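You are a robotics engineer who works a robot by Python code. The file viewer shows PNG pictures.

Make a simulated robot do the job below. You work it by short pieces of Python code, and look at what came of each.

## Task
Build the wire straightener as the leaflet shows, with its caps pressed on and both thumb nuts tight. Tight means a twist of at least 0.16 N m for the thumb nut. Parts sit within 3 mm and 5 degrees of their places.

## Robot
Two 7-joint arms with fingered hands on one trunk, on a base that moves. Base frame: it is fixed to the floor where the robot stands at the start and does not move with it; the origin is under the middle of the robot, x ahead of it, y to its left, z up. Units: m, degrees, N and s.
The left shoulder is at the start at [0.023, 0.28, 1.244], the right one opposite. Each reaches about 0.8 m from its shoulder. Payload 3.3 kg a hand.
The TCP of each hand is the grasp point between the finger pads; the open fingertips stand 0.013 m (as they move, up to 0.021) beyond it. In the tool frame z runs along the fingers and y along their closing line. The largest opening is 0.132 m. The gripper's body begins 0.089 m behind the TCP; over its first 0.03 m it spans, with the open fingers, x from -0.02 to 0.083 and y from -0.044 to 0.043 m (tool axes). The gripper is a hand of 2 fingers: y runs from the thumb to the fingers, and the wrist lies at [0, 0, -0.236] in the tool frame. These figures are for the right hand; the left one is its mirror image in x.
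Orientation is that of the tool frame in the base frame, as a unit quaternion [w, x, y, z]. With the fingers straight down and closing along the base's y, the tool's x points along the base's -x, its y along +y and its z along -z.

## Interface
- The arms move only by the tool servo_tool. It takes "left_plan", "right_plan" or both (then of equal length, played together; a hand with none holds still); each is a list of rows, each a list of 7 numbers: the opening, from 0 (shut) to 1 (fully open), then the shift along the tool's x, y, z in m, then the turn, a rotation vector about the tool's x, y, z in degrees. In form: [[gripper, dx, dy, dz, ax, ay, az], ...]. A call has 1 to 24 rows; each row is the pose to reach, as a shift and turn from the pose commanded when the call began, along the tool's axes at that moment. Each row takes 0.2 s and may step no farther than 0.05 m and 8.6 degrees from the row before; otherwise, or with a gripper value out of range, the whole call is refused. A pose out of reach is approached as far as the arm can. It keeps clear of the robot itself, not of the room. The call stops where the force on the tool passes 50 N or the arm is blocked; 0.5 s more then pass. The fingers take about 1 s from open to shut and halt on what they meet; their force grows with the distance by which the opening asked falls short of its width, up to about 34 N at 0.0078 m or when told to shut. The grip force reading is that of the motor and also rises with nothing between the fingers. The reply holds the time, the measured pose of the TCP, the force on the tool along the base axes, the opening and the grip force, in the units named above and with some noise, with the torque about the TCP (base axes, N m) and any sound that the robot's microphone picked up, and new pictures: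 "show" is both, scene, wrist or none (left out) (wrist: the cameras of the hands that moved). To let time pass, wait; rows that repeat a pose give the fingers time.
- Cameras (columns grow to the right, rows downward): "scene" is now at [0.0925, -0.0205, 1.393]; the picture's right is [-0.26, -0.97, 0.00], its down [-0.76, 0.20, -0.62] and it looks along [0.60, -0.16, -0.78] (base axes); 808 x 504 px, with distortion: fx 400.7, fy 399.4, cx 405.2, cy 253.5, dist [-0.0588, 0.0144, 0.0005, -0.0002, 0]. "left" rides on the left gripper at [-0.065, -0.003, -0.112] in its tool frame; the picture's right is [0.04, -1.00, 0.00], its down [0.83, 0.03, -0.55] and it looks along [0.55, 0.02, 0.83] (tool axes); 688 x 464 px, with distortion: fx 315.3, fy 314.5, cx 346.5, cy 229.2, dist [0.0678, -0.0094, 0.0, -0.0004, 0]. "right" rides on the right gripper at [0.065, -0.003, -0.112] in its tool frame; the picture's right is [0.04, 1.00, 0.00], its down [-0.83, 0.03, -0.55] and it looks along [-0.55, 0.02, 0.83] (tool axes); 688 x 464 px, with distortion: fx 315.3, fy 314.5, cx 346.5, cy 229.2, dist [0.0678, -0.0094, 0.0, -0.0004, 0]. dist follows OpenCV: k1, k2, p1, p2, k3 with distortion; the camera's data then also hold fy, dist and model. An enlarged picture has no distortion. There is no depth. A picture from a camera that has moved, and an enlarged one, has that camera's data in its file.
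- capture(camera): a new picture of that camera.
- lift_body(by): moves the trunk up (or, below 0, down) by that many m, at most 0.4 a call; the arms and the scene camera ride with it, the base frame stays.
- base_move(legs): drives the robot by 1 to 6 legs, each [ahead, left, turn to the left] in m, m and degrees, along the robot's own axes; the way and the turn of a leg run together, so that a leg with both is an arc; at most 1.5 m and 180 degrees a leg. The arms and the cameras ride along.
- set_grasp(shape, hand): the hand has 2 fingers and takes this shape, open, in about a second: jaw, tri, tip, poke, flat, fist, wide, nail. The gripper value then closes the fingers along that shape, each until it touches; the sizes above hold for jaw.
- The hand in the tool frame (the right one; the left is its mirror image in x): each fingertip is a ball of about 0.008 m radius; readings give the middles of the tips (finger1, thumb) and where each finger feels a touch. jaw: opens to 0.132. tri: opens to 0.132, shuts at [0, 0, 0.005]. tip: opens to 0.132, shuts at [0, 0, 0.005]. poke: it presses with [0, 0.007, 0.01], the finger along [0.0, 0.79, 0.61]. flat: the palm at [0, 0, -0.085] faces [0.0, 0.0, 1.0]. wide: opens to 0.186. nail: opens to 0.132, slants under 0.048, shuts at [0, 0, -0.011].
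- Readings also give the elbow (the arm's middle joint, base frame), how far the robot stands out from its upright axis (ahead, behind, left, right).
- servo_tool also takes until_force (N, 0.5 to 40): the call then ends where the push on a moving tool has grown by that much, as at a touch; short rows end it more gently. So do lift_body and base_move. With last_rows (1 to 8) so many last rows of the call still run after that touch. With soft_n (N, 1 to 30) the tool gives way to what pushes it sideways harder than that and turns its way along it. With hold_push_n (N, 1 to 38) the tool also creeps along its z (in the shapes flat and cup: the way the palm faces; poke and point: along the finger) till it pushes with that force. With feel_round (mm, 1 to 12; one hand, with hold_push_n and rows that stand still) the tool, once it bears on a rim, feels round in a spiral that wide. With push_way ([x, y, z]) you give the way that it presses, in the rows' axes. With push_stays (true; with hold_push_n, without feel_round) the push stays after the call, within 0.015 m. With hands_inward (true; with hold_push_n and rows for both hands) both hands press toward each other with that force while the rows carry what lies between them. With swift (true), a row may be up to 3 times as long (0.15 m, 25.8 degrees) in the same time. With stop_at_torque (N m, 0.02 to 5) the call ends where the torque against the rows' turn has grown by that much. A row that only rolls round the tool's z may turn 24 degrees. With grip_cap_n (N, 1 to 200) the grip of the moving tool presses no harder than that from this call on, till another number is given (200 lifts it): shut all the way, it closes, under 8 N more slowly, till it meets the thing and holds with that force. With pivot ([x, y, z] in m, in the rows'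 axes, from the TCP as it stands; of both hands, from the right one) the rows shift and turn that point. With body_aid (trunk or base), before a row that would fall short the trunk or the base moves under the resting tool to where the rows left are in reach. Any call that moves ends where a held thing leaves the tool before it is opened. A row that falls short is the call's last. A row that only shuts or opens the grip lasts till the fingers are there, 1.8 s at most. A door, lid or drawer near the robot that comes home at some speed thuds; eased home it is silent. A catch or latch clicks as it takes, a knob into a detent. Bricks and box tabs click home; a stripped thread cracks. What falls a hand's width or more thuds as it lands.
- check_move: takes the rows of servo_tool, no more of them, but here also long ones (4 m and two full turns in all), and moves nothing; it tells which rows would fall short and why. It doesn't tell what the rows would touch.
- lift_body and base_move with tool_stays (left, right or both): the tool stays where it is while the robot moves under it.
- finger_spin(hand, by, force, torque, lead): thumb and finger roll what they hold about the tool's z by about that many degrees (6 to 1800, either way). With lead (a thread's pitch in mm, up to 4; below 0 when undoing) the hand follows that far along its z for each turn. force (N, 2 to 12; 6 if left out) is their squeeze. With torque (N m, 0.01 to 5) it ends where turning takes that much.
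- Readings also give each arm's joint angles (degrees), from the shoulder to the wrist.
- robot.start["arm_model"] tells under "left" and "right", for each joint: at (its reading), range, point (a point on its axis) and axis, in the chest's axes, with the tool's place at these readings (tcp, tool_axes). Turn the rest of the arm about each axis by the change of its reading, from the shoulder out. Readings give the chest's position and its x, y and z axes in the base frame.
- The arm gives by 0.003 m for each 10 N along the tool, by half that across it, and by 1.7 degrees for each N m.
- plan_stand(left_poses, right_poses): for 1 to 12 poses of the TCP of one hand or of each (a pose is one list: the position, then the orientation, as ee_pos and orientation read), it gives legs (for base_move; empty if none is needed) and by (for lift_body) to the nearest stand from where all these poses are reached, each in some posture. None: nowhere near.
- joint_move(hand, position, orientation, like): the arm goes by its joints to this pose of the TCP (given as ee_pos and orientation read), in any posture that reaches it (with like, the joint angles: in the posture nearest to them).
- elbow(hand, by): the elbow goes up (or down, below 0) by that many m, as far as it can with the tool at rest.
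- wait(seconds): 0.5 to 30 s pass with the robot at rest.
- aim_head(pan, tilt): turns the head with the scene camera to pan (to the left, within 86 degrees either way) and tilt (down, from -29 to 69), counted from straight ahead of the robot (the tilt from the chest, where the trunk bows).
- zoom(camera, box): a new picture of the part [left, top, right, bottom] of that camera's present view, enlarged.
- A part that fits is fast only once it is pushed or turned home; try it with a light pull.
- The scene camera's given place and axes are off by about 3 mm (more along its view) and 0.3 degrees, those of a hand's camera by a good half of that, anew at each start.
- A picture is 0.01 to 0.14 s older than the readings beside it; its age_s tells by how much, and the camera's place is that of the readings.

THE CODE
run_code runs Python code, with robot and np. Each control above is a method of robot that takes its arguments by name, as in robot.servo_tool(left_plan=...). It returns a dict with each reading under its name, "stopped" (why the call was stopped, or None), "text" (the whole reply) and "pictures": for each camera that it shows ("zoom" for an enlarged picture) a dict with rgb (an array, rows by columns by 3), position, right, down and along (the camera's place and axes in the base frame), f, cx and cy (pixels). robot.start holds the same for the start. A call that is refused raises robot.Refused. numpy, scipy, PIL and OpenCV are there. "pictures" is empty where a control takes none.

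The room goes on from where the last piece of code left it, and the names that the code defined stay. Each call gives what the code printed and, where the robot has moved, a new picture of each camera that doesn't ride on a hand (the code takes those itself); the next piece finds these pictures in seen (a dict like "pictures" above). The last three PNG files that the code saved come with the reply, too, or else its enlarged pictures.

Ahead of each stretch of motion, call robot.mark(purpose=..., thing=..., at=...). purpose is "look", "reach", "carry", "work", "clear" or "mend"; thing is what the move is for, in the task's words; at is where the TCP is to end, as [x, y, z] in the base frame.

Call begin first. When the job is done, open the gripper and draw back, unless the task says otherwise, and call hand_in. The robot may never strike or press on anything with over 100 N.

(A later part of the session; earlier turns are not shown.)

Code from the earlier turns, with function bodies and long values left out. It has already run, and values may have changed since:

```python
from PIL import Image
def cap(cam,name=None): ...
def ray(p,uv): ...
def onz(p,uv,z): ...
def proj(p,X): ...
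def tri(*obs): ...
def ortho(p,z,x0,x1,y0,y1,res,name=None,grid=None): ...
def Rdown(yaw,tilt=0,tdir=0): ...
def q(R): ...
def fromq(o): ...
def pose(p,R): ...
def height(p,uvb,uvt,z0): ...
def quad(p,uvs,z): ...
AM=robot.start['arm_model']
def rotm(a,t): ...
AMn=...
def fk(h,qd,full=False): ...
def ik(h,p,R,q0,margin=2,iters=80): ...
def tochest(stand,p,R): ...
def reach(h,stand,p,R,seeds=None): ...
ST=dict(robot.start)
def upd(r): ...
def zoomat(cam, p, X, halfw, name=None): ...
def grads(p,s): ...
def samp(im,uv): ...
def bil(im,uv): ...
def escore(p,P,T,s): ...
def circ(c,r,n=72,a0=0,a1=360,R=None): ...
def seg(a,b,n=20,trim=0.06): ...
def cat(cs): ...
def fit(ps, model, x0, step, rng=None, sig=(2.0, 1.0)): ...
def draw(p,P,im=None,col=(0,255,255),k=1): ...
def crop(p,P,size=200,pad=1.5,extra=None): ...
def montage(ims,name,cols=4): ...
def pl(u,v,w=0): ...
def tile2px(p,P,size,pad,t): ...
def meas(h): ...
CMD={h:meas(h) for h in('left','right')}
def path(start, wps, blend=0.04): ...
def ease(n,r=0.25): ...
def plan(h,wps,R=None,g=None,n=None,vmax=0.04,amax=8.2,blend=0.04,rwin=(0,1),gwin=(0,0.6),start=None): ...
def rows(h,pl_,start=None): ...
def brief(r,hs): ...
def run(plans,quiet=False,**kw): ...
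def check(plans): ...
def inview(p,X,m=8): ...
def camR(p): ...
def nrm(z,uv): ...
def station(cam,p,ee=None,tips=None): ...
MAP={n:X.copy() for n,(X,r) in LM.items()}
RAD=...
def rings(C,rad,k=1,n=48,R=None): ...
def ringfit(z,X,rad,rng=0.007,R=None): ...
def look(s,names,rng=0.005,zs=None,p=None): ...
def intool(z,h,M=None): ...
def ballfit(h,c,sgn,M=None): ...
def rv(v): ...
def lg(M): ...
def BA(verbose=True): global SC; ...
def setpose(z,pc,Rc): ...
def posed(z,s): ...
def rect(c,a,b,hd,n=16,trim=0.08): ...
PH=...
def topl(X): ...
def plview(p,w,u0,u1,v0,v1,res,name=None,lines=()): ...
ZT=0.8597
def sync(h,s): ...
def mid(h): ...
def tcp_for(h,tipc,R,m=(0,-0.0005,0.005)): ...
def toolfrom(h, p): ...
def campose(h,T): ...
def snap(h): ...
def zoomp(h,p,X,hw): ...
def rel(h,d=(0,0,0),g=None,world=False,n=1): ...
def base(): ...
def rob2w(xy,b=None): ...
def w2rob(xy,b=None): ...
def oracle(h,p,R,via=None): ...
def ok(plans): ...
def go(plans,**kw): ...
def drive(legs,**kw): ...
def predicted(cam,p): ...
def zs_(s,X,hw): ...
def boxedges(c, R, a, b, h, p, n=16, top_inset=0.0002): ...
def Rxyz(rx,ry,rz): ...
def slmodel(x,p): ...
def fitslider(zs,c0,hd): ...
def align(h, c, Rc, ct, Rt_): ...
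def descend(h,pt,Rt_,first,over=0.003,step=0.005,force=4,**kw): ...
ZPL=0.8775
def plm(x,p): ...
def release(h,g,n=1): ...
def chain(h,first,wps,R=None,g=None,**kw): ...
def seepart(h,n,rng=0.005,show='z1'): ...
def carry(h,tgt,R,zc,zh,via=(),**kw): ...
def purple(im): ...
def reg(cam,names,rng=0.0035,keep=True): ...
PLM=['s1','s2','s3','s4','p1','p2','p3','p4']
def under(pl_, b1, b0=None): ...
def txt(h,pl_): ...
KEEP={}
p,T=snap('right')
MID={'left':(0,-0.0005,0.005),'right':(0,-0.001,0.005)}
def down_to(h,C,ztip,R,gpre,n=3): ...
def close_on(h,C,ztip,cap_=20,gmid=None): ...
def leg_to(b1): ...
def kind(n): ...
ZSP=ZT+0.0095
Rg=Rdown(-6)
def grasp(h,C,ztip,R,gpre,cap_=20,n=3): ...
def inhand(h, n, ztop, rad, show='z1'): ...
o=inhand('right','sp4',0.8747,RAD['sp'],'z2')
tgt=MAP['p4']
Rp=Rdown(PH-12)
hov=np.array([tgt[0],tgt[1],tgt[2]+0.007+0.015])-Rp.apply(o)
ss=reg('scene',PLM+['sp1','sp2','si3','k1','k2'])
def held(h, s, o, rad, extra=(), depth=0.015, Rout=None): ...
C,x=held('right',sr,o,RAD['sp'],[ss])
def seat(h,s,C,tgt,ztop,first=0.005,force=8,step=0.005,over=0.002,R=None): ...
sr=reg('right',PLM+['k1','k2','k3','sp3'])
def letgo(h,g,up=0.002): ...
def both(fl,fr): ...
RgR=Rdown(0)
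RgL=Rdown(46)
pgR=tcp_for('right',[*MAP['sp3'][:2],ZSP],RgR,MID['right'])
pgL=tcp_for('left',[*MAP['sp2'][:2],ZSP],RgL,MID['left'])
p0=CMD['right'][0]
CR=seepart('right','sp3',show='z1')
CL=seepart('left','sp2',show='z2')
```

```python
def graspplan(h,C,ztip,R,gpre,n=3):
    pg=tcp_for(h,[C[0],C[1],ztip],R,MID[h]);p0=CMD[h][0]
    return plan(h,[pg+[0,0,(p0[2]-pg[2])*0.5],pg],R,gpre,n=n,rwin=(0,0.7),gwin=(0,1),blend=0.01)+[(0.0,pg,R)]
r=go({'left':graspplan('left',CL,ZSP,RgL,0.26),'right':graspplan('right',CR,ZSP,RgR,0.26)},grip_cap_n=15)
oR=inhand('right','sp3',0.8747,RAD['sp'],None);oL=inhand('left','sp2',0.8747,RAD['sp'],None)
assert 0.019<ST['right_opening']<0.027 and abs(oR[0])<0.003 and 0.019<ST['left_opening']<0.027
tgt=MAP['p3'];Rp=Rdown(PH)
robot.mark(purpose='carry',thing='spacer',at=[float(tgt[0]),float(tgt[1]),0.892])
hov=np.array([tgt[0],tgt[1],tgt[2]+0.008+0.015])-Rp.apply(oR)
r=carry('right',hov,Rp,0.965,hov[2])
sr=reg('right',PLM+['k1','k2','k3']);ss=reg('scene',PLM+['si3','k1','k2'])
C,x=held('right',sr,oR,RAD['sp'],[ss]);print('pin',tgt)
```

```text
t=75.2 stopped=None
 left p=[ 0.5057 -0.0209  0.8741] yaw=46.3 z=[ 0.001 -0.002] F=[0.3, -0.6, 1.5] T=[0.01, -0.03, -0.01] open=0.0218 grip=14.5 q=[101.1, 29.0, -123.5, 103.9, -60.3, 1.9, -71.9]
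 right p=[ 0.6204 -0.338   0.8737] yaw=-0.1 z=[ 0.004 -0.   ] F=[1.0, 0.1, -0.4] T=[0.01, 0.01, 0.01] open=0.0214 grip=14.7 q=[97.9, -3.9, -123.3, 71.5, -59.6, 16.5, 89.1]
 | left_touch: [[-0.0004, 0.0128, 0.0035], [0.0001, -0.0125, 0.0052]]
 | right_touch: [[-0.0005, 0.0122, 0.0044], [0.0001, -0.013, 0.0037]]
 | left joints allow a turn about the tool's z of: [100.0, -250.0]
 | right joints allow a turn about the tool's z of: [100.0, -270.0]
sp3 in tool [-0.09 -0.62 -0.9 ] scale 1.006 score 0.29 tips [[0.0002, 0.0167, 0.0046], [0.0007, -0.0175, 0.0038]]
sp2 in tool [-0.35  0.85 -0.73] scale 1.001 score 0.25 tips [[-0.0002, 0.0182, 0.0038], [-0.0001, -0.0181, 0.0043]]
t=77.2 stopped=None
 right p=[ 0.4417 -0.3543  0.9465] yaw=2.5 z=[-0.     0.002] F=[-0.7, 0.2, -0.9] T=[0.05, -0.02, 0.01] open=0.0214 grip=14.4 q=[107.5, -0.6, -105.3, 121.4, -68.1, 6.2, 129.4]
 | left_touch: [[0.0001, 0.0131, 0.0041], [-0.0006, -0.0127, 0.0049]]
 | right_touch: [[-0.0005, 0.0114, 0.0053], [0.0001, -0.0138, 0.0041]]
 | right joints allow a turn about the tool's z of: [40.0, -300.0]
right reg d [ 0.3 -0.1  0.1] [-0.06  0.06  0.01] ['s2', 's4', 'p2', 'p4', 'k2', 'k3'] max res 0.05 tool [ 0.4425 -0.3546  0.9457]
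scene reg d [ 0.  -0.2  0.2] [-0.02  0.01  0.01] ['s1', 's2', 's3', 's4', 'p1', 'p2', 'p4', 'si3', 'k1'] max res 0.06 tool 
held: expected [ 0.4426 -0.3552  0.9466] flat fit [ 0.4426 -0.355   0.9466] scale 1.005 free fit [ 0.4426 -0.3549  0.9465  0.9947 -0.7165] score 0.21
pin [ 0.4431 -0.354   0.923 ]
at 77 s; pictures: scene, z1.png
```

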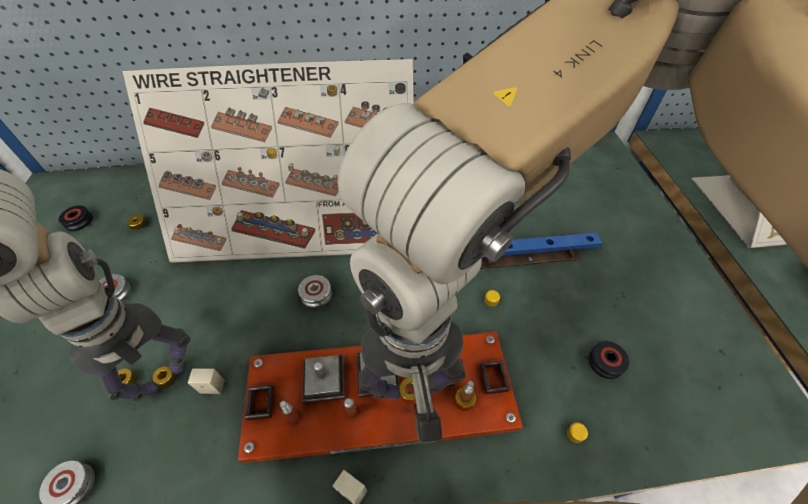

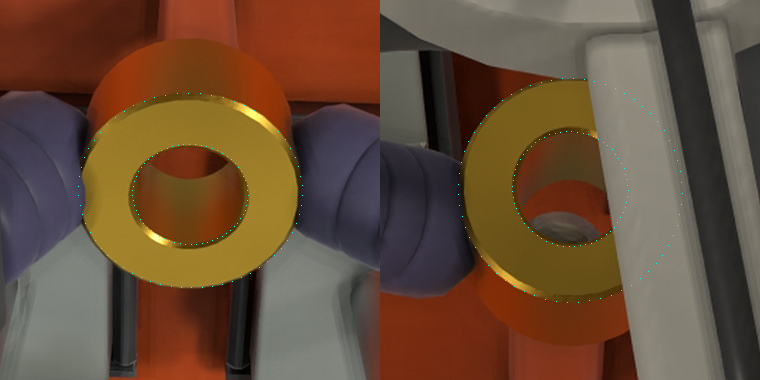

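```python
r=seat('right',sr,C,tgt,ZPL+0.015,R=Rp)
print('spacer top',topl(meas('right')[0]+meas('right')[1].apply(oR)))
ss=reg('scene',PLM+['si3','k1','bl3','si2','bl2'],keep=False)
ims=[]
for n in ('bl3','si3','bl2'):
    z=zs_(ss,MAP[n]-[0,0,.01],0.045);ims.append(crop(z,cat([circ(MAP[n],.026,36),circ(MAP[n]-[0,0,.0194],.026,36)])[0],400,1.15))
montage(ims,'z1',3)
```

```text
t=80.6 stopped=stopped in row 13 (right hand): the force on the tool changed by as much as was asked; the commanded pose now lies on the row's line, as far along as the tool got
 right p=[ 0.4433 -0.3546  0.8912] yaw=3.3 z=[-0.002  0.002] F=[0.1, -0.2, 1.8] T=[0.0, 0.0, 0.01] open=0.0213 grip=15.1 q=[100.5, -3.1, -112.9, 116.8, -64.7, -1.6, 125.5]
 | left_touch: [[-0.0004, 0.0131, 0.0041], [0.0004, -0.0135, 0.0049]]
 | right_touch: [[0.0, 0.0121, 0.0057], [-0.0006, -0.013, 0.0048]]
 | right joints allow a turn about the tool's z of: [50.0, -270.0]
 | stopped in row 13 (right hand): the force on the tool changed by as much as was asked; the commanded pose now lies on the row's line, as far along as the tool got
  z left to go: -0.4 mm
spacer top [ 0.0003 -0.0373  0.0146]
scene reg d [ 0.3 -0.3  0.4] [-0.01  0.03  0.01] ['s1', 's2', 's3', 's4', 'p1', 'p2', 'p4', 'si3', 'k1', 'bl3', 'si2', 'bl2'] max res 0.08 tool
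at 81 s; pictures: scene, z1.png
```

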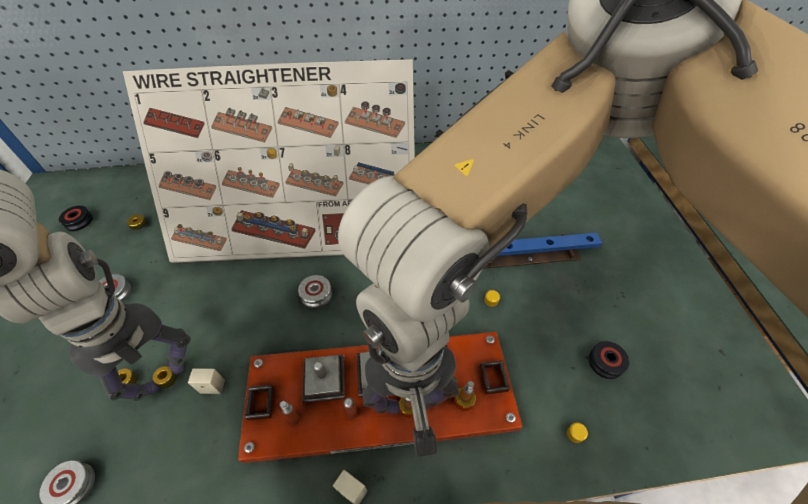

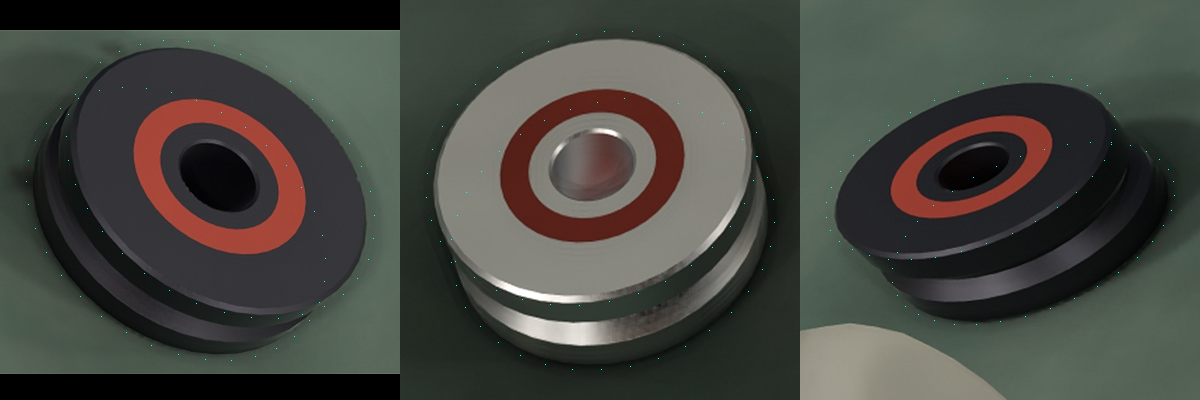

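```python
robot.mark(purpose='clear',thing='spacer',at=[0.443,-0.354,0.965])
letgo('right',0.25,0.001)
ZRO=ZT+0.0099
RgR=Rdown(80);pgR=tcp_for('right',[*MAP['bl3'][:2],ZRO],RgR,MID['right'])
tgt=MAP['p2'];Rp=Rdown(PH+6);hov=np.array([tgt[0],tgt[1],tgt[2]+0.008+0.015])-Rp.apply(oL)
robot.mark(purpose='carry',thing='spacer',at=[float(tgt[0]),float(tgt[1]),0.892])
pr=CMD['right'][0];p0=CMD['left'][0]
r=go(both(lambda n:plan('left',[[p0[0],p0[1],0.975],[hov[0],hov[1],0.975],hov],Rp,n=n,rwin=(0.15,0.9),blend=0.04,vmax=0.045),
          lambda n:plan('right',[[pr[0],pr[1],0.975],[0.49,-0.50,0.975],pgR+[0,0,0.075],pgR+[0,0,0.03]],RgR,0.48,n=n,rwin=(0.25,0.95),gwin=(0.4,0.85),blend=0.035,vmax=0.045)))
sl=reg('left',PLM+['k1','k2','k3']);ss=reg('scene',PLM+['si3','k1','k2','k3'])
Image.fromarray(sl['pp']['rgb']).save('l.png')
C,x=held('left',sl,oL,RAD['sp'],[ss]);print('pin',tgt)
```

```text
t=86.0 stopped=None
 left p=[ 0.4401 -0.2824  0.945 ] yaw=9.1 z=[-0.     0.002] F=[-0.2, -0.6, -0.4] T=[0.0, -0.04, -0.01] open=0.0217 grip=14.9 q=[108.5, -12.5, -107.2, 105.5, -65.4, 11.1, -64.2]
 right p=[ 0.4886 -0.6384  0.9059] yaw=79.8 z=[ 0.001 -0.002] F=[-0.8, 0.5, -0.4] T=[-0.02, 0.0, 0.04] open=0.0628 grip=0.1 q=[106.2, 63.9, -122.0, 139.0, -73.0, -9.2, 3.1]
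 | left_touch: [[0.0007, 0.0135, 0.0037], [-0.0001, -0.0124, 0.0039]]
 | left joints allow a turn about the tool's z of: [70.0, -240.0]
 | right joints allow a turn about the tool's z of: [170.0, -170.0]
left reg d [ 0.1 -1.1 -0.4] [-0.03  0.02  0.06] ['s1', 'p1', 'p3', 'k1', 'k2', 'k3'] max res 0.07 tool [ 0.4398 -0.2832  0.9445]
scene reg d [-0.1 -0.2  0.2] [-0.02 -0.01  0.02] ['s1', 's2', 's3', 's4', 'p1', 'p3', 'p4', 'k3'] max res 0.10 tool 
held: expected [ 0.44   -0.2823  0.9452] flat fit [ 0.4404 -0.2825  0.9452] scale 1.006 free fit [ 0.4402 -0.2825  0.9448 -0.1887  1.3117] score 0.21
pin [ 0.4396 -0.282   0.9231]
at 86 s; pictures: scene, l.png, z1.png
```

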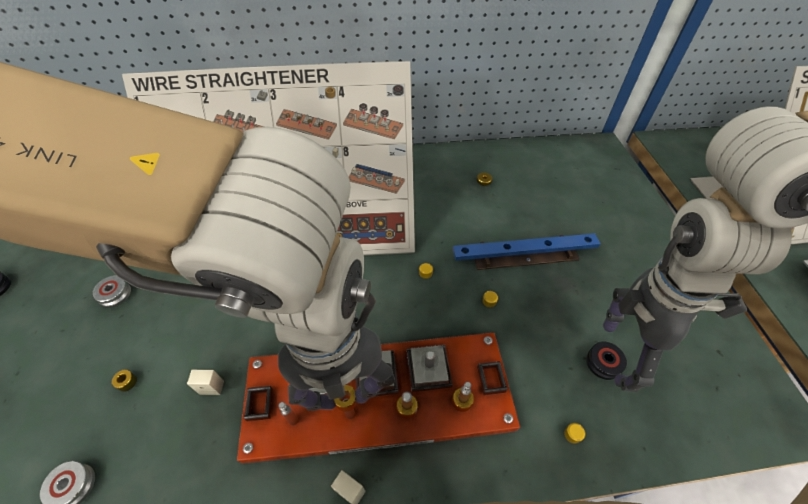

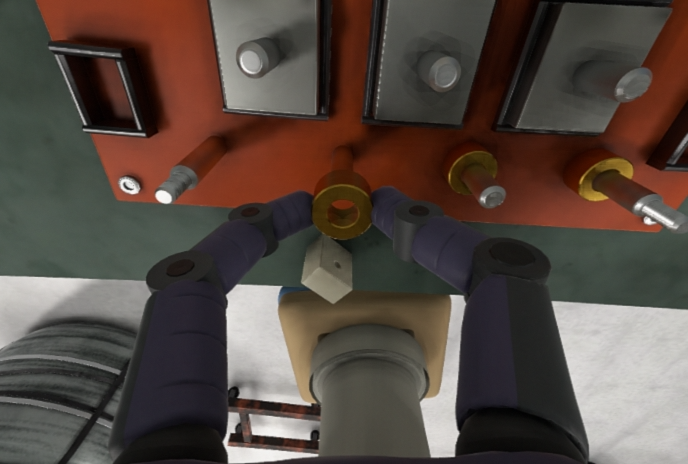

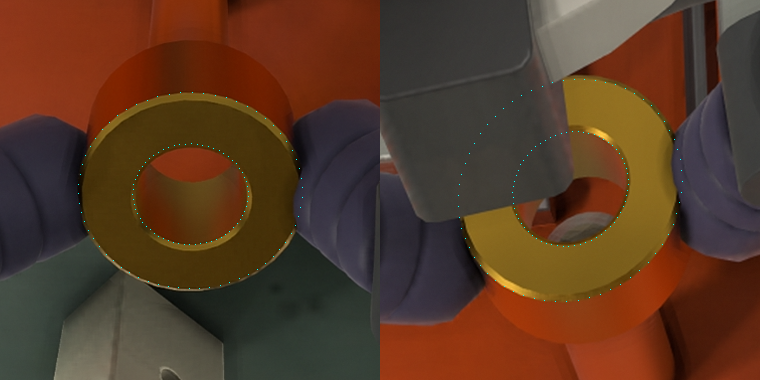

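```python
def seatring(h,s,C,o,tgt,ztop,Rp,tol=0.0015,**kw):
    C=(C+s['tool'][0]+s['tool'][1]@o)/2
    r=seat(h,s,C,tgt,ztop,R=Rp,**kw);p,R=meas(h);top=p+R.apply(o);print('  top',(topl(top)*1000).round(1))
    assert top[2]<ztop+tol,'not seated'
    return r
r=seatring('left',sl,C,oL,tgt,ZPL+0.015,Rp)
robot.mark(purpose='clear',thing='spacer',at=[0.44,-0.282,0.965])
letgo('left',0.25,0.001 if r['stopped'] else 0.002)
RgL=Rdown(25);pgL=tcp_for('left',[*MAP['sp1'][:2],ZSP],RgL,MID['left']);p0=CMD['left'][0]
robot.mark(purpose='reach',thing='spacer',at=[float(v) for v in pgL])
r=go({'left':plan('left',[[p0[0],p0[1],0.985],pgL+[0,0,0.10],pgL+[0,0,0.025]],RgL,0.29,rwin=(0.3,0.9),gwin=(0.3,0.8),blend=0.035,vmax=0.045)})
CL=seepart('left','sp1',show='z2')
```

```text
t=88.8 stopped=None
 left p=[ 0.439  -0.2828  0.8914] yaw=8.5 z=[ 0.002 -0.002] F=[0.0, 1.5, 3.1] T=[-0.13, 0.02, 0.0] open=0.0215 grip=14.6 q=[101.3, -14.5, -113.8, 102.3, -62.0, 4.2, -66.9]
 | left_touch: [[-0.0002, 0.0123, 0.0043], [0.0, -0.0127, 0.0056]]
 | left joints allow a turn about the tool's z of: [30.0, -240.0]
  z left to go: -0.4 mm
  top [-0.3 36.1 14.6]
t=93.1 stopped=None
 left p=[0.5053 0.0356 0.9004] yaw=24.8 z=[0.004 0.001] F=[-0.5, 0.1, 0.2] T=[0.0, 0.02, -0.01] open=0.0370 grip=0.0 q=[104.5, 37.8, -124.8, 102.5, -62.0, 4.6, -103.6]
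 | left joints allow a turn about the tool's z of: [70.0, -280.0]
sp1 seen [0.5051 0.0363 0.8747] map [0.5046 0.0356 0.8747] scale 0.997 score 0.25 in tool [ 0.0004 -0.      0.0254]
at 93 s; pictures: scene, z2.png
```

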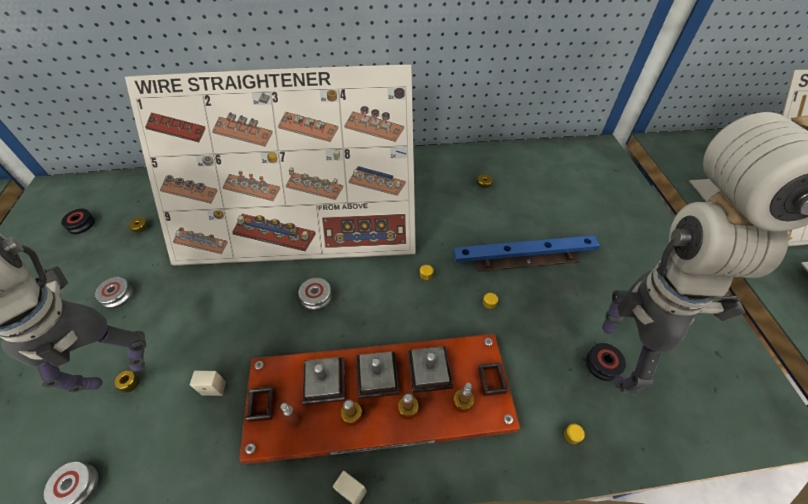

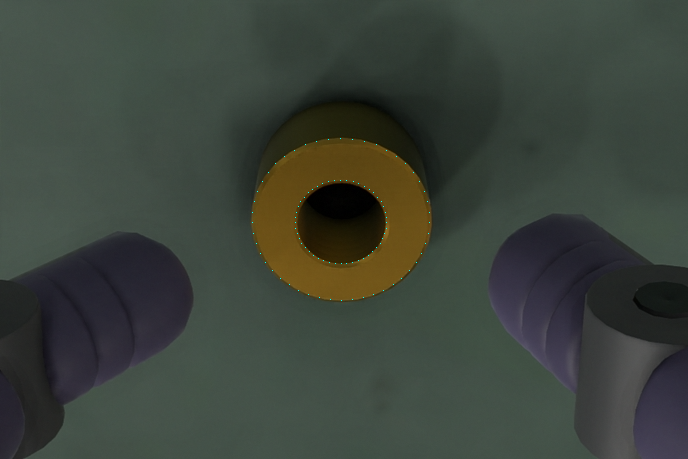

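```python
CR=seepart('right','bl3',show=None)
r=go({'left':graspplan('left',CL,ZSP,RgL,0.26),'right':graspplan('right',CR,ZRO,RgR,0.44)},grip_cap_n=15)
oL=inhand('left','sp1',0.8747,RAD['sp'],None);oR=inhand('right','bl3',0.8791,RAD['bl'],'z2')
assert 0.019<ST['left_opening']<0.027 and abs(oL[0])<0.003
tgt=MAP['p1'];Rp=Rdown(PH+12)
robot.mark(purpose='carry',thing='spacer',at=[float(tgt[0]),float(tgt[1]),0.892])
hov=np.array([tgt[0],tgt[1],tgt[2]+0.007+0.015])-Rp.apply(oL)
r=carry('left',hov,Rp,0.978,hov[2])
sl=reg('left',PLM+['k1','k2','k3']);ss=reg('scene',PLM+['si3','k1','k2','k3'])
C,x=held('left',sl,oL,RAD['sp'],[ss]);print('pin',tgt)
```

```text
bl3 seen [ 0.4911 -0.6397  0.8791] map [ 0.4914 -0.6411  0.8791] scale 1.000 score 0.28 in tool [ 0.0005 -0.003   0.0267]
t=95.3 stopped=None
 left p=[0.504  0.0359 0.8742] yaw=24.8 z=[-0.005 -0.003] F=[-0.2, 0.6, 0.9] T=[0.0, 0.03, -0.01] open=0.0230 grip=14.7 q=[100.5, 36.9, -125.5, 99.5, -59.5, 3.3, -105.3]
 right p=[ 0.4911 -0.6397  0.875 ] yaw=80.2 z=[-0.001  0.002] F=[-0.9, 1.0, -0.3] T=[0.03, -0.01, 0.01] open=0.0432 grip=14.8 q=[98.5, 62.9, -123.5, 133.5, -67.6, -15.5, -2.7]
 | left_touch: [[0.0002, 0.013, 0.004], [-0.0016, -0.0116, 0.004]]
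 | right_touch: [[0.0006, 0.024, 0.0048], [-0.0006, -0.0239, 0.0037]]
 | left joints allow a turn about the tool's z of: [70.0, -280.0]
 | right joints allow a turn about the tool's z of: [170.0, -170.0]
sp1 in tool [-0.66  0.57 -0.58] scale 1.002 score 0.24 tips [[-0.0005, 0.0176, 0.0042], [-0.0001, -0.0177, 0.0035]]
bl3 in tool [ 0.03 -0.65 -4.77] scale 1.004 score 0.27 tips [[0.0006, 0.0295, 0.0038], [-0.0008, -0.0298, 0.004]]
t=98.4 stopped=None
 left p=[ 0.4372 -0.2114  0.9611] yaw=15.2 z=[0.003 0.004] F=[0.0, 0.0, -1.2] T=[0.01, 0.01, 0.0] open=0.0216 grip=6.9 q=[108.8, 1.6, -106.7, 118.4, -67.5, 8.1, -60.1]
 | left_touch: [[-0.0008, 0.0131, 0.0044], [-0.0011, -0.0117, 0.0056]]
 | right_touch: [[-0.0001, 0.0239, 0.0048], [-0.0004, -0.0237, 0.0037]]
 | left joints allow a turn about the tool's z of: [110.0, -230.0]
left reg d [-0.4 -0.4 -0.6] [-0.09 -0.02  0.06] ['s1', 'p2', 'p3', 'k1', 'k2'] max res 0.06 tool [ 0.437  -0.2125  0.9609]
scene reg d [ 0.3 -0.3  0.3] [-0.01  0.04  0.01] ['s1', 's3', 's4', 'p2', 'p3', 'p4', 'si3', 'k2', 'k3'] max res 0.14 tool 
held: expected [ 0.4375 -0.2118  0.9615] flat fit [ 0.4387 -0.2118  0.9615] scale 0.995 free fit [ 0.4383 -0.2119  0.9608  0.1005  0.4089] score 0.23
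pin [ 0.4361 -0.21    0.9399]
at 98 s; pictures: scene, z2.png, z1.png
```

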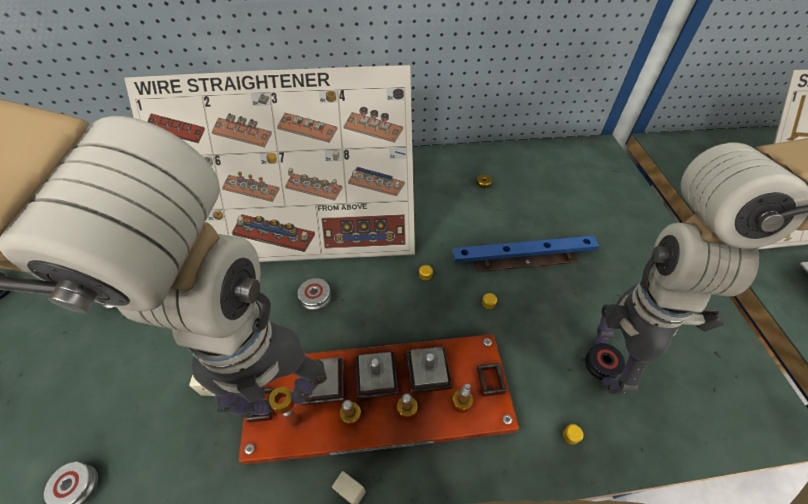

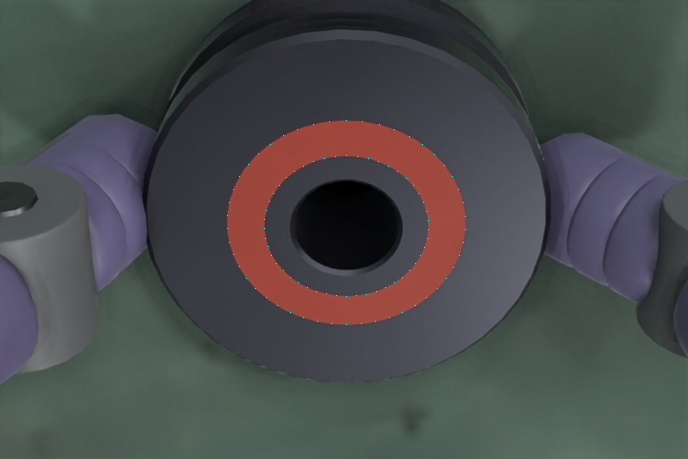

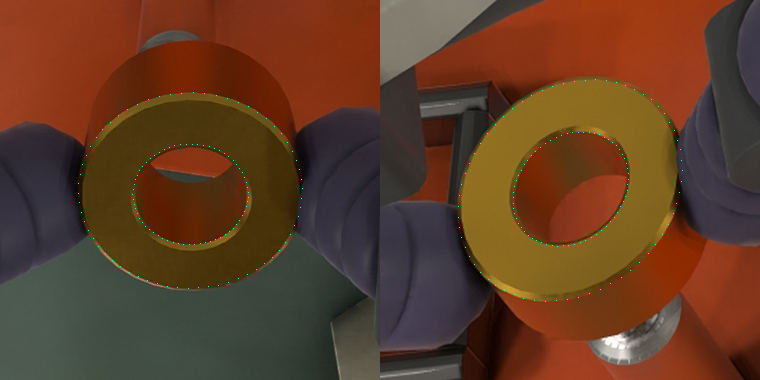

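```python
C=x[:3].copy();oL=sl['tool'][1].T@(C-sl['tool'][0])
r=seatring('left',sl,C,oL,tgt,ZPL+0.015,Rp)
```

```text
t=102.1 stopped=None
 left p=[ 0.4346 -0.2103  0.8925] yaw=14.7 z=[0.004 0.001] F=[1.5, -0.5, 5.1] T=[-0.06, -0.03, 0.01] open=0.0216 grip=10.9 q=[99.0, -0.5, -114.4, 113.9, -64.5, -2.4, -64.2]
 | left_touch: [[-0.0001, 0.0146, 0.007], [0.0001, -0.0152, 0.0085]]
 | right_touch: [[-0.0004, 0.024, 0.0056], [0.0002, -0.023, 0.0038]]
 | left joints allow a turn about the tool's z of: [110.0, -240.0]
  z left to go: -0.1 mm
  top [ -0.1 108.4  14.9]
at 102 s; pictures: scene
```

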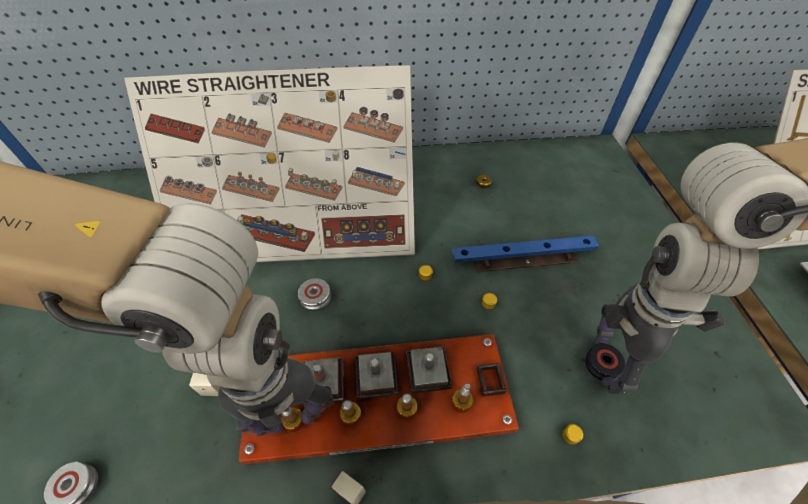

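```python
robot.mark(purpose='clear',thing='spacer',at=[0.436,-0.21,0.975])
letgo('left',0.25,0.002)
tgt=MAP['k3'];Rp=Rdown(PH+90);HRO=0.0194
hov=np.array([tgt[0],tgt[1],tgt[2]+0.008+HRO])-Rp.apply(oR)
robot.mark(purpose='carry',thing='black roller',at=[float(tgt[0]),float(tgt[1]),0.907])
pr=CMD['right'][0];p0=CMD['left'][0];park=np.r_[rob2w((0.36,0.46)),0.985]
r=go(both(lambda n:plan('left',[[p0[0],p0[1],0.99],park],Rdown(80),0.48,n=n,rwin=(0.3,1),gwin=(0.4,0.9),blend=0.035,vmax=0.045),
          lambda n:plan('right',[[pr[0],pr[1],0.972],[hov[0],hov[1],0.972],hov],Rp,n=n,rwin=(0.2,0.9),blend=0.035,vmax=0.045)))
sr=reg('right',PLM+['k1','k2','si3']);ss=reg('scene',PLM+['si3','k1','k2','si4','bl2'])
Image.fromarray(sr['pp']['rgb']).save('r.png')
C,x=held('right',sr,oR,RAD['bl'],[ss],Rout=0.025);print('pin',tgt)
```

```text
t=106.7 stopped=None
 left p=[0.4478 0.1821 0.9853] yaw=79.7 z=[-0.006 -0.002] F=[0.5, 0.2, 0.5] T=[-0.03, -0.03, 0.03] open=0.0627 grip=0.0 q=[120.3, 61.9, -124.3, 99.4, -80.3, 12.1, -77.0]
 right p=[ 0.4971 -0.3885  0.945 ] yaw=92.6 z=[ 0.    -0.003] F=[0.8, 0.3, -3.3] T=[0.0, 0.0, -0.02] open=0.0426 grip=15.6 q=[107.2, 8.8, -110.6, 117.9, -66.8, 6.2, 25.9]
 | right_touch: [[0.0001, 0.0243, 0.0047], [-0.0003, -0.0237, 0.004]]
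 | left joints allow a turn about the tool's z of: [100.0, -250.0]
 | right joints allow a turn about the tool's z of: [150.0, -200.0]
right reg d [-0.8 -0.5  0.5] [-0.03  0.03 -0.04] ['s1', 's2', 'p1', 'p2', 'p4', 'k1', 'k2'] max res 0.07 tool [ 0.4955 -0.3889  0.9452]
scene reg d [ 0.  -0.   0.2] [-0.03  0.01  0.01] ['s1', 's2', 's3', 's4', 'p1', 'p2', 'p3', 'p4', 'si3', 'k2', 'si4', 'bl2'] max res 0.09 tool 
held: expected [ 0.4962 -0.3889  0.95  ] flat fit [ 0.4962 -0.3892  0.95  ] scale 1.000 free fit [ 0.4961 -0.3892  0.9498  0.1188 -0.2031] score 0.18
pin [ 0.4948 -0.3874  0.9233]
at 107 s; pictures: scene, r.png, z1.png
```

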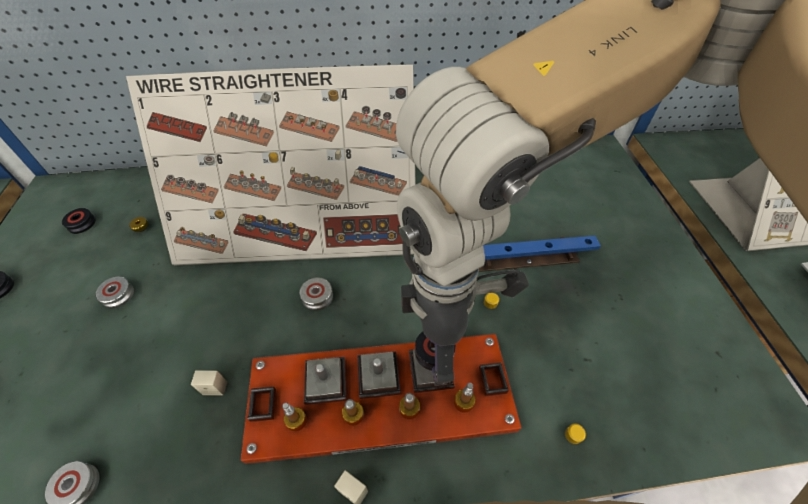

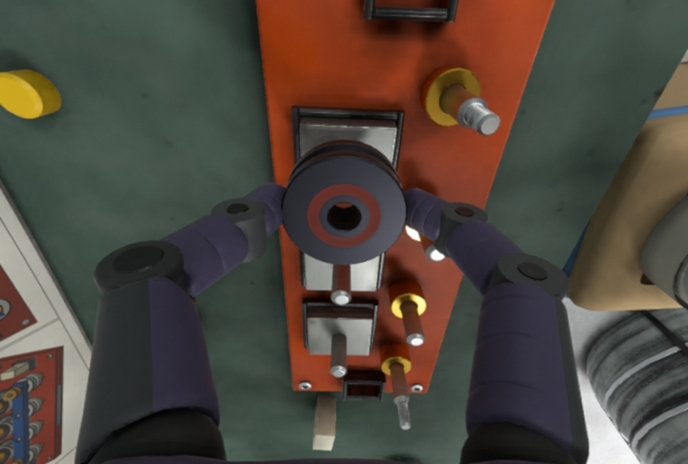

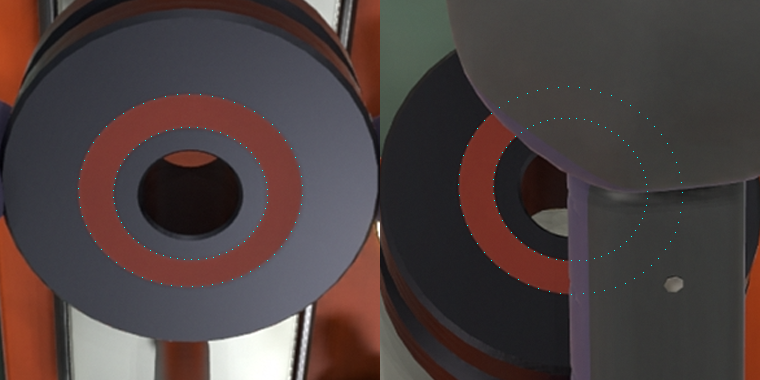

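```python
r=seatring('right',sr,C,oR,tgt,ZPL+0.015+HRO,Rp)
print(list(KEEP))
for (c,n,i),(s,z) in KEEP.items():
    if n=='bl1':
        Cb,kk,sc=ringfit(z,[0.684,0.33,0.8791],RAD['bl'],0.012);print(Cb,kk,sc);MAP['bl1']=Cb
for k in AMn: AMn[k]['rng']=np.array(AM[k]['range'],float);AMn[k]['rng'][1,0]=-15
def margin(h,stand,p,R):
    # is the pose reached, in the usual posture family, with the joints 3 degrees inside their ranges?
    pc,Rc=tochest(stand,p,R)
    for s in ([105,20,-118,100,-63,8,-60 if h=='left' else 60],[100,55,-125,80,-65,10,-90 if h=='left' else 20]):
        qd,e=ik(h,pc,Rc,s,margin=2,iters=60)
        if e<1e-3: return True
    return False
def tasks_ok(h,stand,T):
    return ''.join('#' if all(margin(h,stand,(xy[0],xy[1],z),R) for z in zs) else '.' for xy,zs,R in T)
si1=(0.495,0.265);V=Rdown(92)
T=[(MAP['p4'],(0.905,0.975),V),(MAP['p3'],(0.905,0.975),V),(MAP['p1'],(0.905,0.975),V),(MAP['p2'],(0.905,0.975),V),(si1,(0.875,0.96),Rdown(120)),(MAP['si2'],(0.875,0.96),Rdown(120))]
for bz in (0,0.04):
  for st in [(0.15,-0.42,0),(0.15,-0.43,0),(0.17,-0.42,0),(0.15,-0.40,-5),(0.13,-0.40,-5),(0.16,-0.45,5),(0.15,-0.35,0)]:
    print(st,bz,tasks_ok('left',st+(bz,),T))
T=[(MAP['k2'],(0.905,0.97),V),(MAP['k1'],(0.905,0.97),V),(MAP['p1'],(0.905,0.975),V),(MAP['p2'],(0.905,0.975),V),(MAP['bl1'],(0.875,0.95),Rdown(120)),(MAP['si4'],(0.875,0.95),Rdown(120)),(MAP['si3'],(0.875,0.95),Rdown(120))]+[(MAP['bl2'],(0.875,0.92),Rdown(200,t,20)) for t in(0,10,16,20,24)]
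for st in [(0.175,-0.21,-20),(0.17,-0.2,-25),(0.17,-0.17,-30),(0.165,-0.14,-35),(0.165,-0.10,-40)]:
    print(st,tasks_ok('left',st+(0,),T))
```

```text
t=109.5 stopped=stopped in row 10 (right hand): the force on the tool changed by as much as was asked; the commanded pose now lies on the row's line, as far along as the tool got
 right p=[ 0.4943 -0.3871  0.9088] yaw=93.1 z=[-0.002  0.004] F=[0.7, -0.5, 0.0] T=[-0.05, 0.0, -0.01] open=0.0426 grip=15.0 q=[101.7, 7.6, -113.8, 115.5, -65.1, 0.3, 23.8]
 | right_touch: [[0.0001, 0.0243, 0.0044], [0.0, -0.0239, 0.0046]]
 | right joints allow a turn about the tool's z of: [150.0, -200.0]
 | stopped in row 10 (right hand): the force on the tool changed by as much as was asked; the commanded pose now lies on the row's line, as far along as the tool got
  z left to go: 1.7 mm
  top [ 50.2 -71.6  36.1]
Traceback (most recent call last):
  File "code60", line 2, in <module>
    r=seatring('right',sr,C,oR,tgt,ZPL+0.015+HRO,Rp)
  File "code56", line 5, in seatring
    assert top[2]<ztop+tol,'not seated'
           ^^^^^^^^^^^^^^^
AssertionError: not seated
at 110 s; pictures: scene
```

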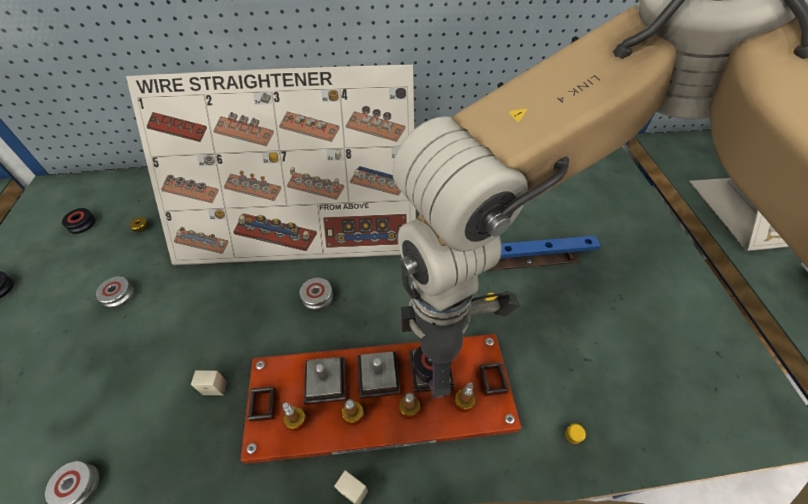

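```python
sr=reg('right',PLM+['k1','k2','si3']);ss=reg('scene',PLM+['si3','k1','k2','si4','bl2'])
C,x=held('right',sr,oR,RAD['bl'],[ss],Rout=0.025);print((topl(x[:3])*1000).round(1))
for (c,n,i),(s,z) in KEEP.items():
    if n=='bl1':
        Cb,kk,sc=ringfit(z,[0.684,0.33,0.8791],RAD['bl'],0.012);print(Cb,kk,sc);MAP['bl1']=Cb
for k in AMn: AMn[k]['rng']=np.array(AM[k]['range'],float);AMn[k]['rng'][1,0]=-15
def margin(h,stand,p,R):
    pc,Rc=tochest(stand,p,R)
    for s in ([105,20,-118,100,-63,8,-60 if h=='left' else 60],[100,55,-125,80,-65,10,-90 if h=='left' else 20]):
        qd,e=ik(h,pc,Rc,s,margin=2,iters=60)
        if e<1e-3: return True
    return False
def tasks_ok(h,stand,T):
    return ''.join('#' if all(margin(h,stand,(xy[0],xy[1],z),R) for z in zs) else '.' for xy,zs,R in T)
si1=(0.495,0.265);V=Rdown(92)
T=[(MAP['p4'],(0.905,0.975),V),(MAP['p3'],(0.905,0.975),V),(MAP['p1'],(0.905,0.975),V),(MAP['p2'],(0.905,0.975),V),(si1,(0.875,0.96),Rdown(120)),(MAP['si2'],(0.875,0.96),Rdown(120))]
for bz in (0,0.04):
  for st in [(0.15,-0.42,0),(0.15,-0.43,0),(0.17,-0.42,0),(0.15,-0.40,-5),(0.13,-0.40,-5),(0.16,-0.45,5),(0.15,-0.35,0)]:
    print(st,bz,tasks_ok('left',st+(bz,),T))
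T=[(MAP['k2'],(0.905,0.97),V),(MAP['k1'],(0.905,0.97),V),(MAP['p1'],(0.905,0.975),V),(MAP['p2'],(0.905,0.975),V),(MAP['bl1'],(0.875,0.95),Rdown(120)),(MAP['si4'],(0.875,0.95),Rdown(120)),(MAP['si3'],(0.875,0.95),Rdown(120))]+[(MAP['bl2'],(0.875,0.92),Rdown(200,t,20)) for t in(0,10,16,20,24)]
for st in [(0.175,-0.21,-20),(0.17,-0.2,-25),(0.17,-0.17,-30),(0.165,-0.14,-35),(0.165,-0.10,-40)]:
    print(st,tasks_ok('left',st+(0,),T))
```

```text
right reg d [-0.2 -0.1 -0.3] [-0.07  0.04 -0.03] ['s1', 's2', 'p2', 'p3', 'p4', 'k1', 'k2'] max res 0.10 tool [ 0.4934 -0.3875  0.9083]
scene reg d [-0.1 -0.1  0.2] [-0.02  0.    0.01] ['s1', 's2', 's3', 's4', 'p1', 'p2', 'p3', 'si3', 'k1', 'k2', 'si4', 'bl2'] max res 0.10 tool 
held: expected [ 0.494  -0.3875  0.9131] flat fit [ 0.4941 -0.3875  0.9131] scale 1.002 free fit [ 0.494  -0.3876  0.9131  0.2823 -0.7017] score 0.18
[ 49.3 -72.1  35.6]
[0.6811 0.3275 0.8791] 0.9982710431113431 0.3256562587706404
(0.15, -0.42, 0) 0 ####..
(0.15, -0.43, 0) 0 ####.#
(0.17, -0.42, 0) 0 #####.
(0.15, -0.4, -5) 0 ######
(0.13, -0.4, -5) 0 #####.
(0.16, -0.45, 5) 0 ####..
(0.15, -0.35, 0) 0 .#####
(0.15, -0.42, 0) 0.04 ####.#
(0.15, -0.43, 0) 0.04 ####.#
(0.17, -0.42, 0) 0.04 ######
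(0.15, -0.4, -5) 0.04 ######
(0.13, -0.4, -5) 0.04 #####.
(0.16, -0.45, 5) 0.04 ####.#
(0.15, -0.35, 0) 0.04 .#####
(0.175, -0.21, -20) #######..###
(0.17, -0.2, -25) #######.####
(0.17, -0.17, -30) #######.####
(0.165, -0.14, -35) #####.######
(0.165, -0.1, -40) #####.######
at 110 s; pictures: z1.png
```

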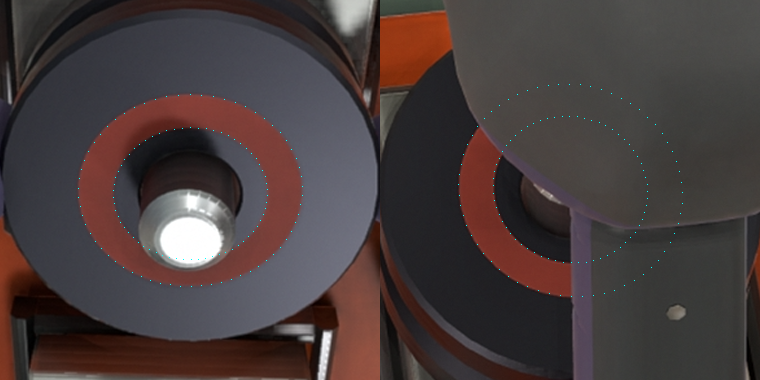

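```python
ZT=0.8587;ZPL=0.8767;HRO=0.0204;ZRO=0.8690;ZROTOP=0.9131
MAP['k3']=np.array([x[0]+0.0002,x[1],0.9233])
robot.mark(purpose='clear',thing='black roller',at=[0.55,-0.62,1.0])
sync('right',sr)
letgo('right',0.44,0.0005)
pr=CMD['right'][0]
r=go({'right':plan('right',[[pr[0],pr[1],0.985],np.r_[rob2w((0.34,-0.30)),0.99]],Rdown(70),0.27,rwin=(0.3,1),gwin=(0.4,1),blend=0.04,vmax=0.045)})
pgL=np.array([*MAP['bl1'][:2],ZRO+0.005])
robot.mark(purpose='reach',thing='black roller',at=[float(v) for v in pgL])
drive([leg_to(np.array([0.166,-0.175,-30]))])
CMD['left']=snap('left')[1];print(CMD['left'][0],ST['left_joint angles'])
ss=reg('scene',PLM+['si3','k1','k2','k3','bl3'][:3])
for yaw in (92,120,150):
    RgL=Rdown(yaw);pgL=tcp_for('left',[*MAP['bl1'][:2],ZRO],RgL,MID['left'])
    pl_=plan('left',[pgL+[-0.03,-0.04,0.06],pgL+[0,0,0.03]],RgL,0.48,blend=0.05,vmax=0.045)
    print(yaw,txt('left',pl_+[(0.48,pgL,RgL),(0.48,pgL+[-0.02,-0.03,0.06],RgL)]))
```

```text
t=112.6 stopped=None
 right p=[ 0.5732 -0.5679  0.9911] yaw=70.0 z=[ 0.004 -0.002] F=[-0.4, 0.0, 0.4] T=[-0.02, 0.0, -0.03] open=0.0325 grip=0.0 q=[118.0, 45.1, -117.9, 121.8, -73.3, 11.5, 14.7]
 | right joints allow a turn about the tool's z of: [160.0, -190.0]
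base [  0.1699  -0.1705 -30.1   ] None []
[0.708  0.0442 0.9851] [120.1, 61.9, -124.4, 99.2, -80.1, 12.1, -77.3]
scene reg d [0.7 0.3 0. ] [ 0.01 -0.02  0.02] ['s2', 's3', 's4', 'p1', 'p2', 'p3', 'p4', 'si3', 'k1', 'k2'] max res 0.10 tool 
92 left hand would fall short: row 4, 5, 6, 7, 8, 9, 10, 11 (row 4: joint 3, 5 at its end (1 is at the shoulder); short by 0.007 m and 1.0 degrees; another posture of the arm reaches the last pose; with body_aid the robot looks for a place from which the rows are in reach)
120 left hand would fall short: row 5, 6, 7, 8, 9, 10, 11, 12, 13 (row 5: joint 3, 5 at its end (1 is at the shoulder); short by 0.012 m and 3.0 degrees; another posture of the arm reaches the last pose; with body_aid the robot looks for a place from which the rows are in reach)
150 left hand would fall short: row 7, 8, 9, 10, 11, 12, 13, 14, 15 (row 7: joint 3, 5 at its end (1 is at the shoulder); short by 0.016 m and 5.0 degrees; another posture of the arm reaches the last pose; with body_aid the robot looks for a place from which the rows are in reach)
at 115 s; pictures: scene, 1480_zoom.png, 1481_zoom.png, 1482_zoom.png
```

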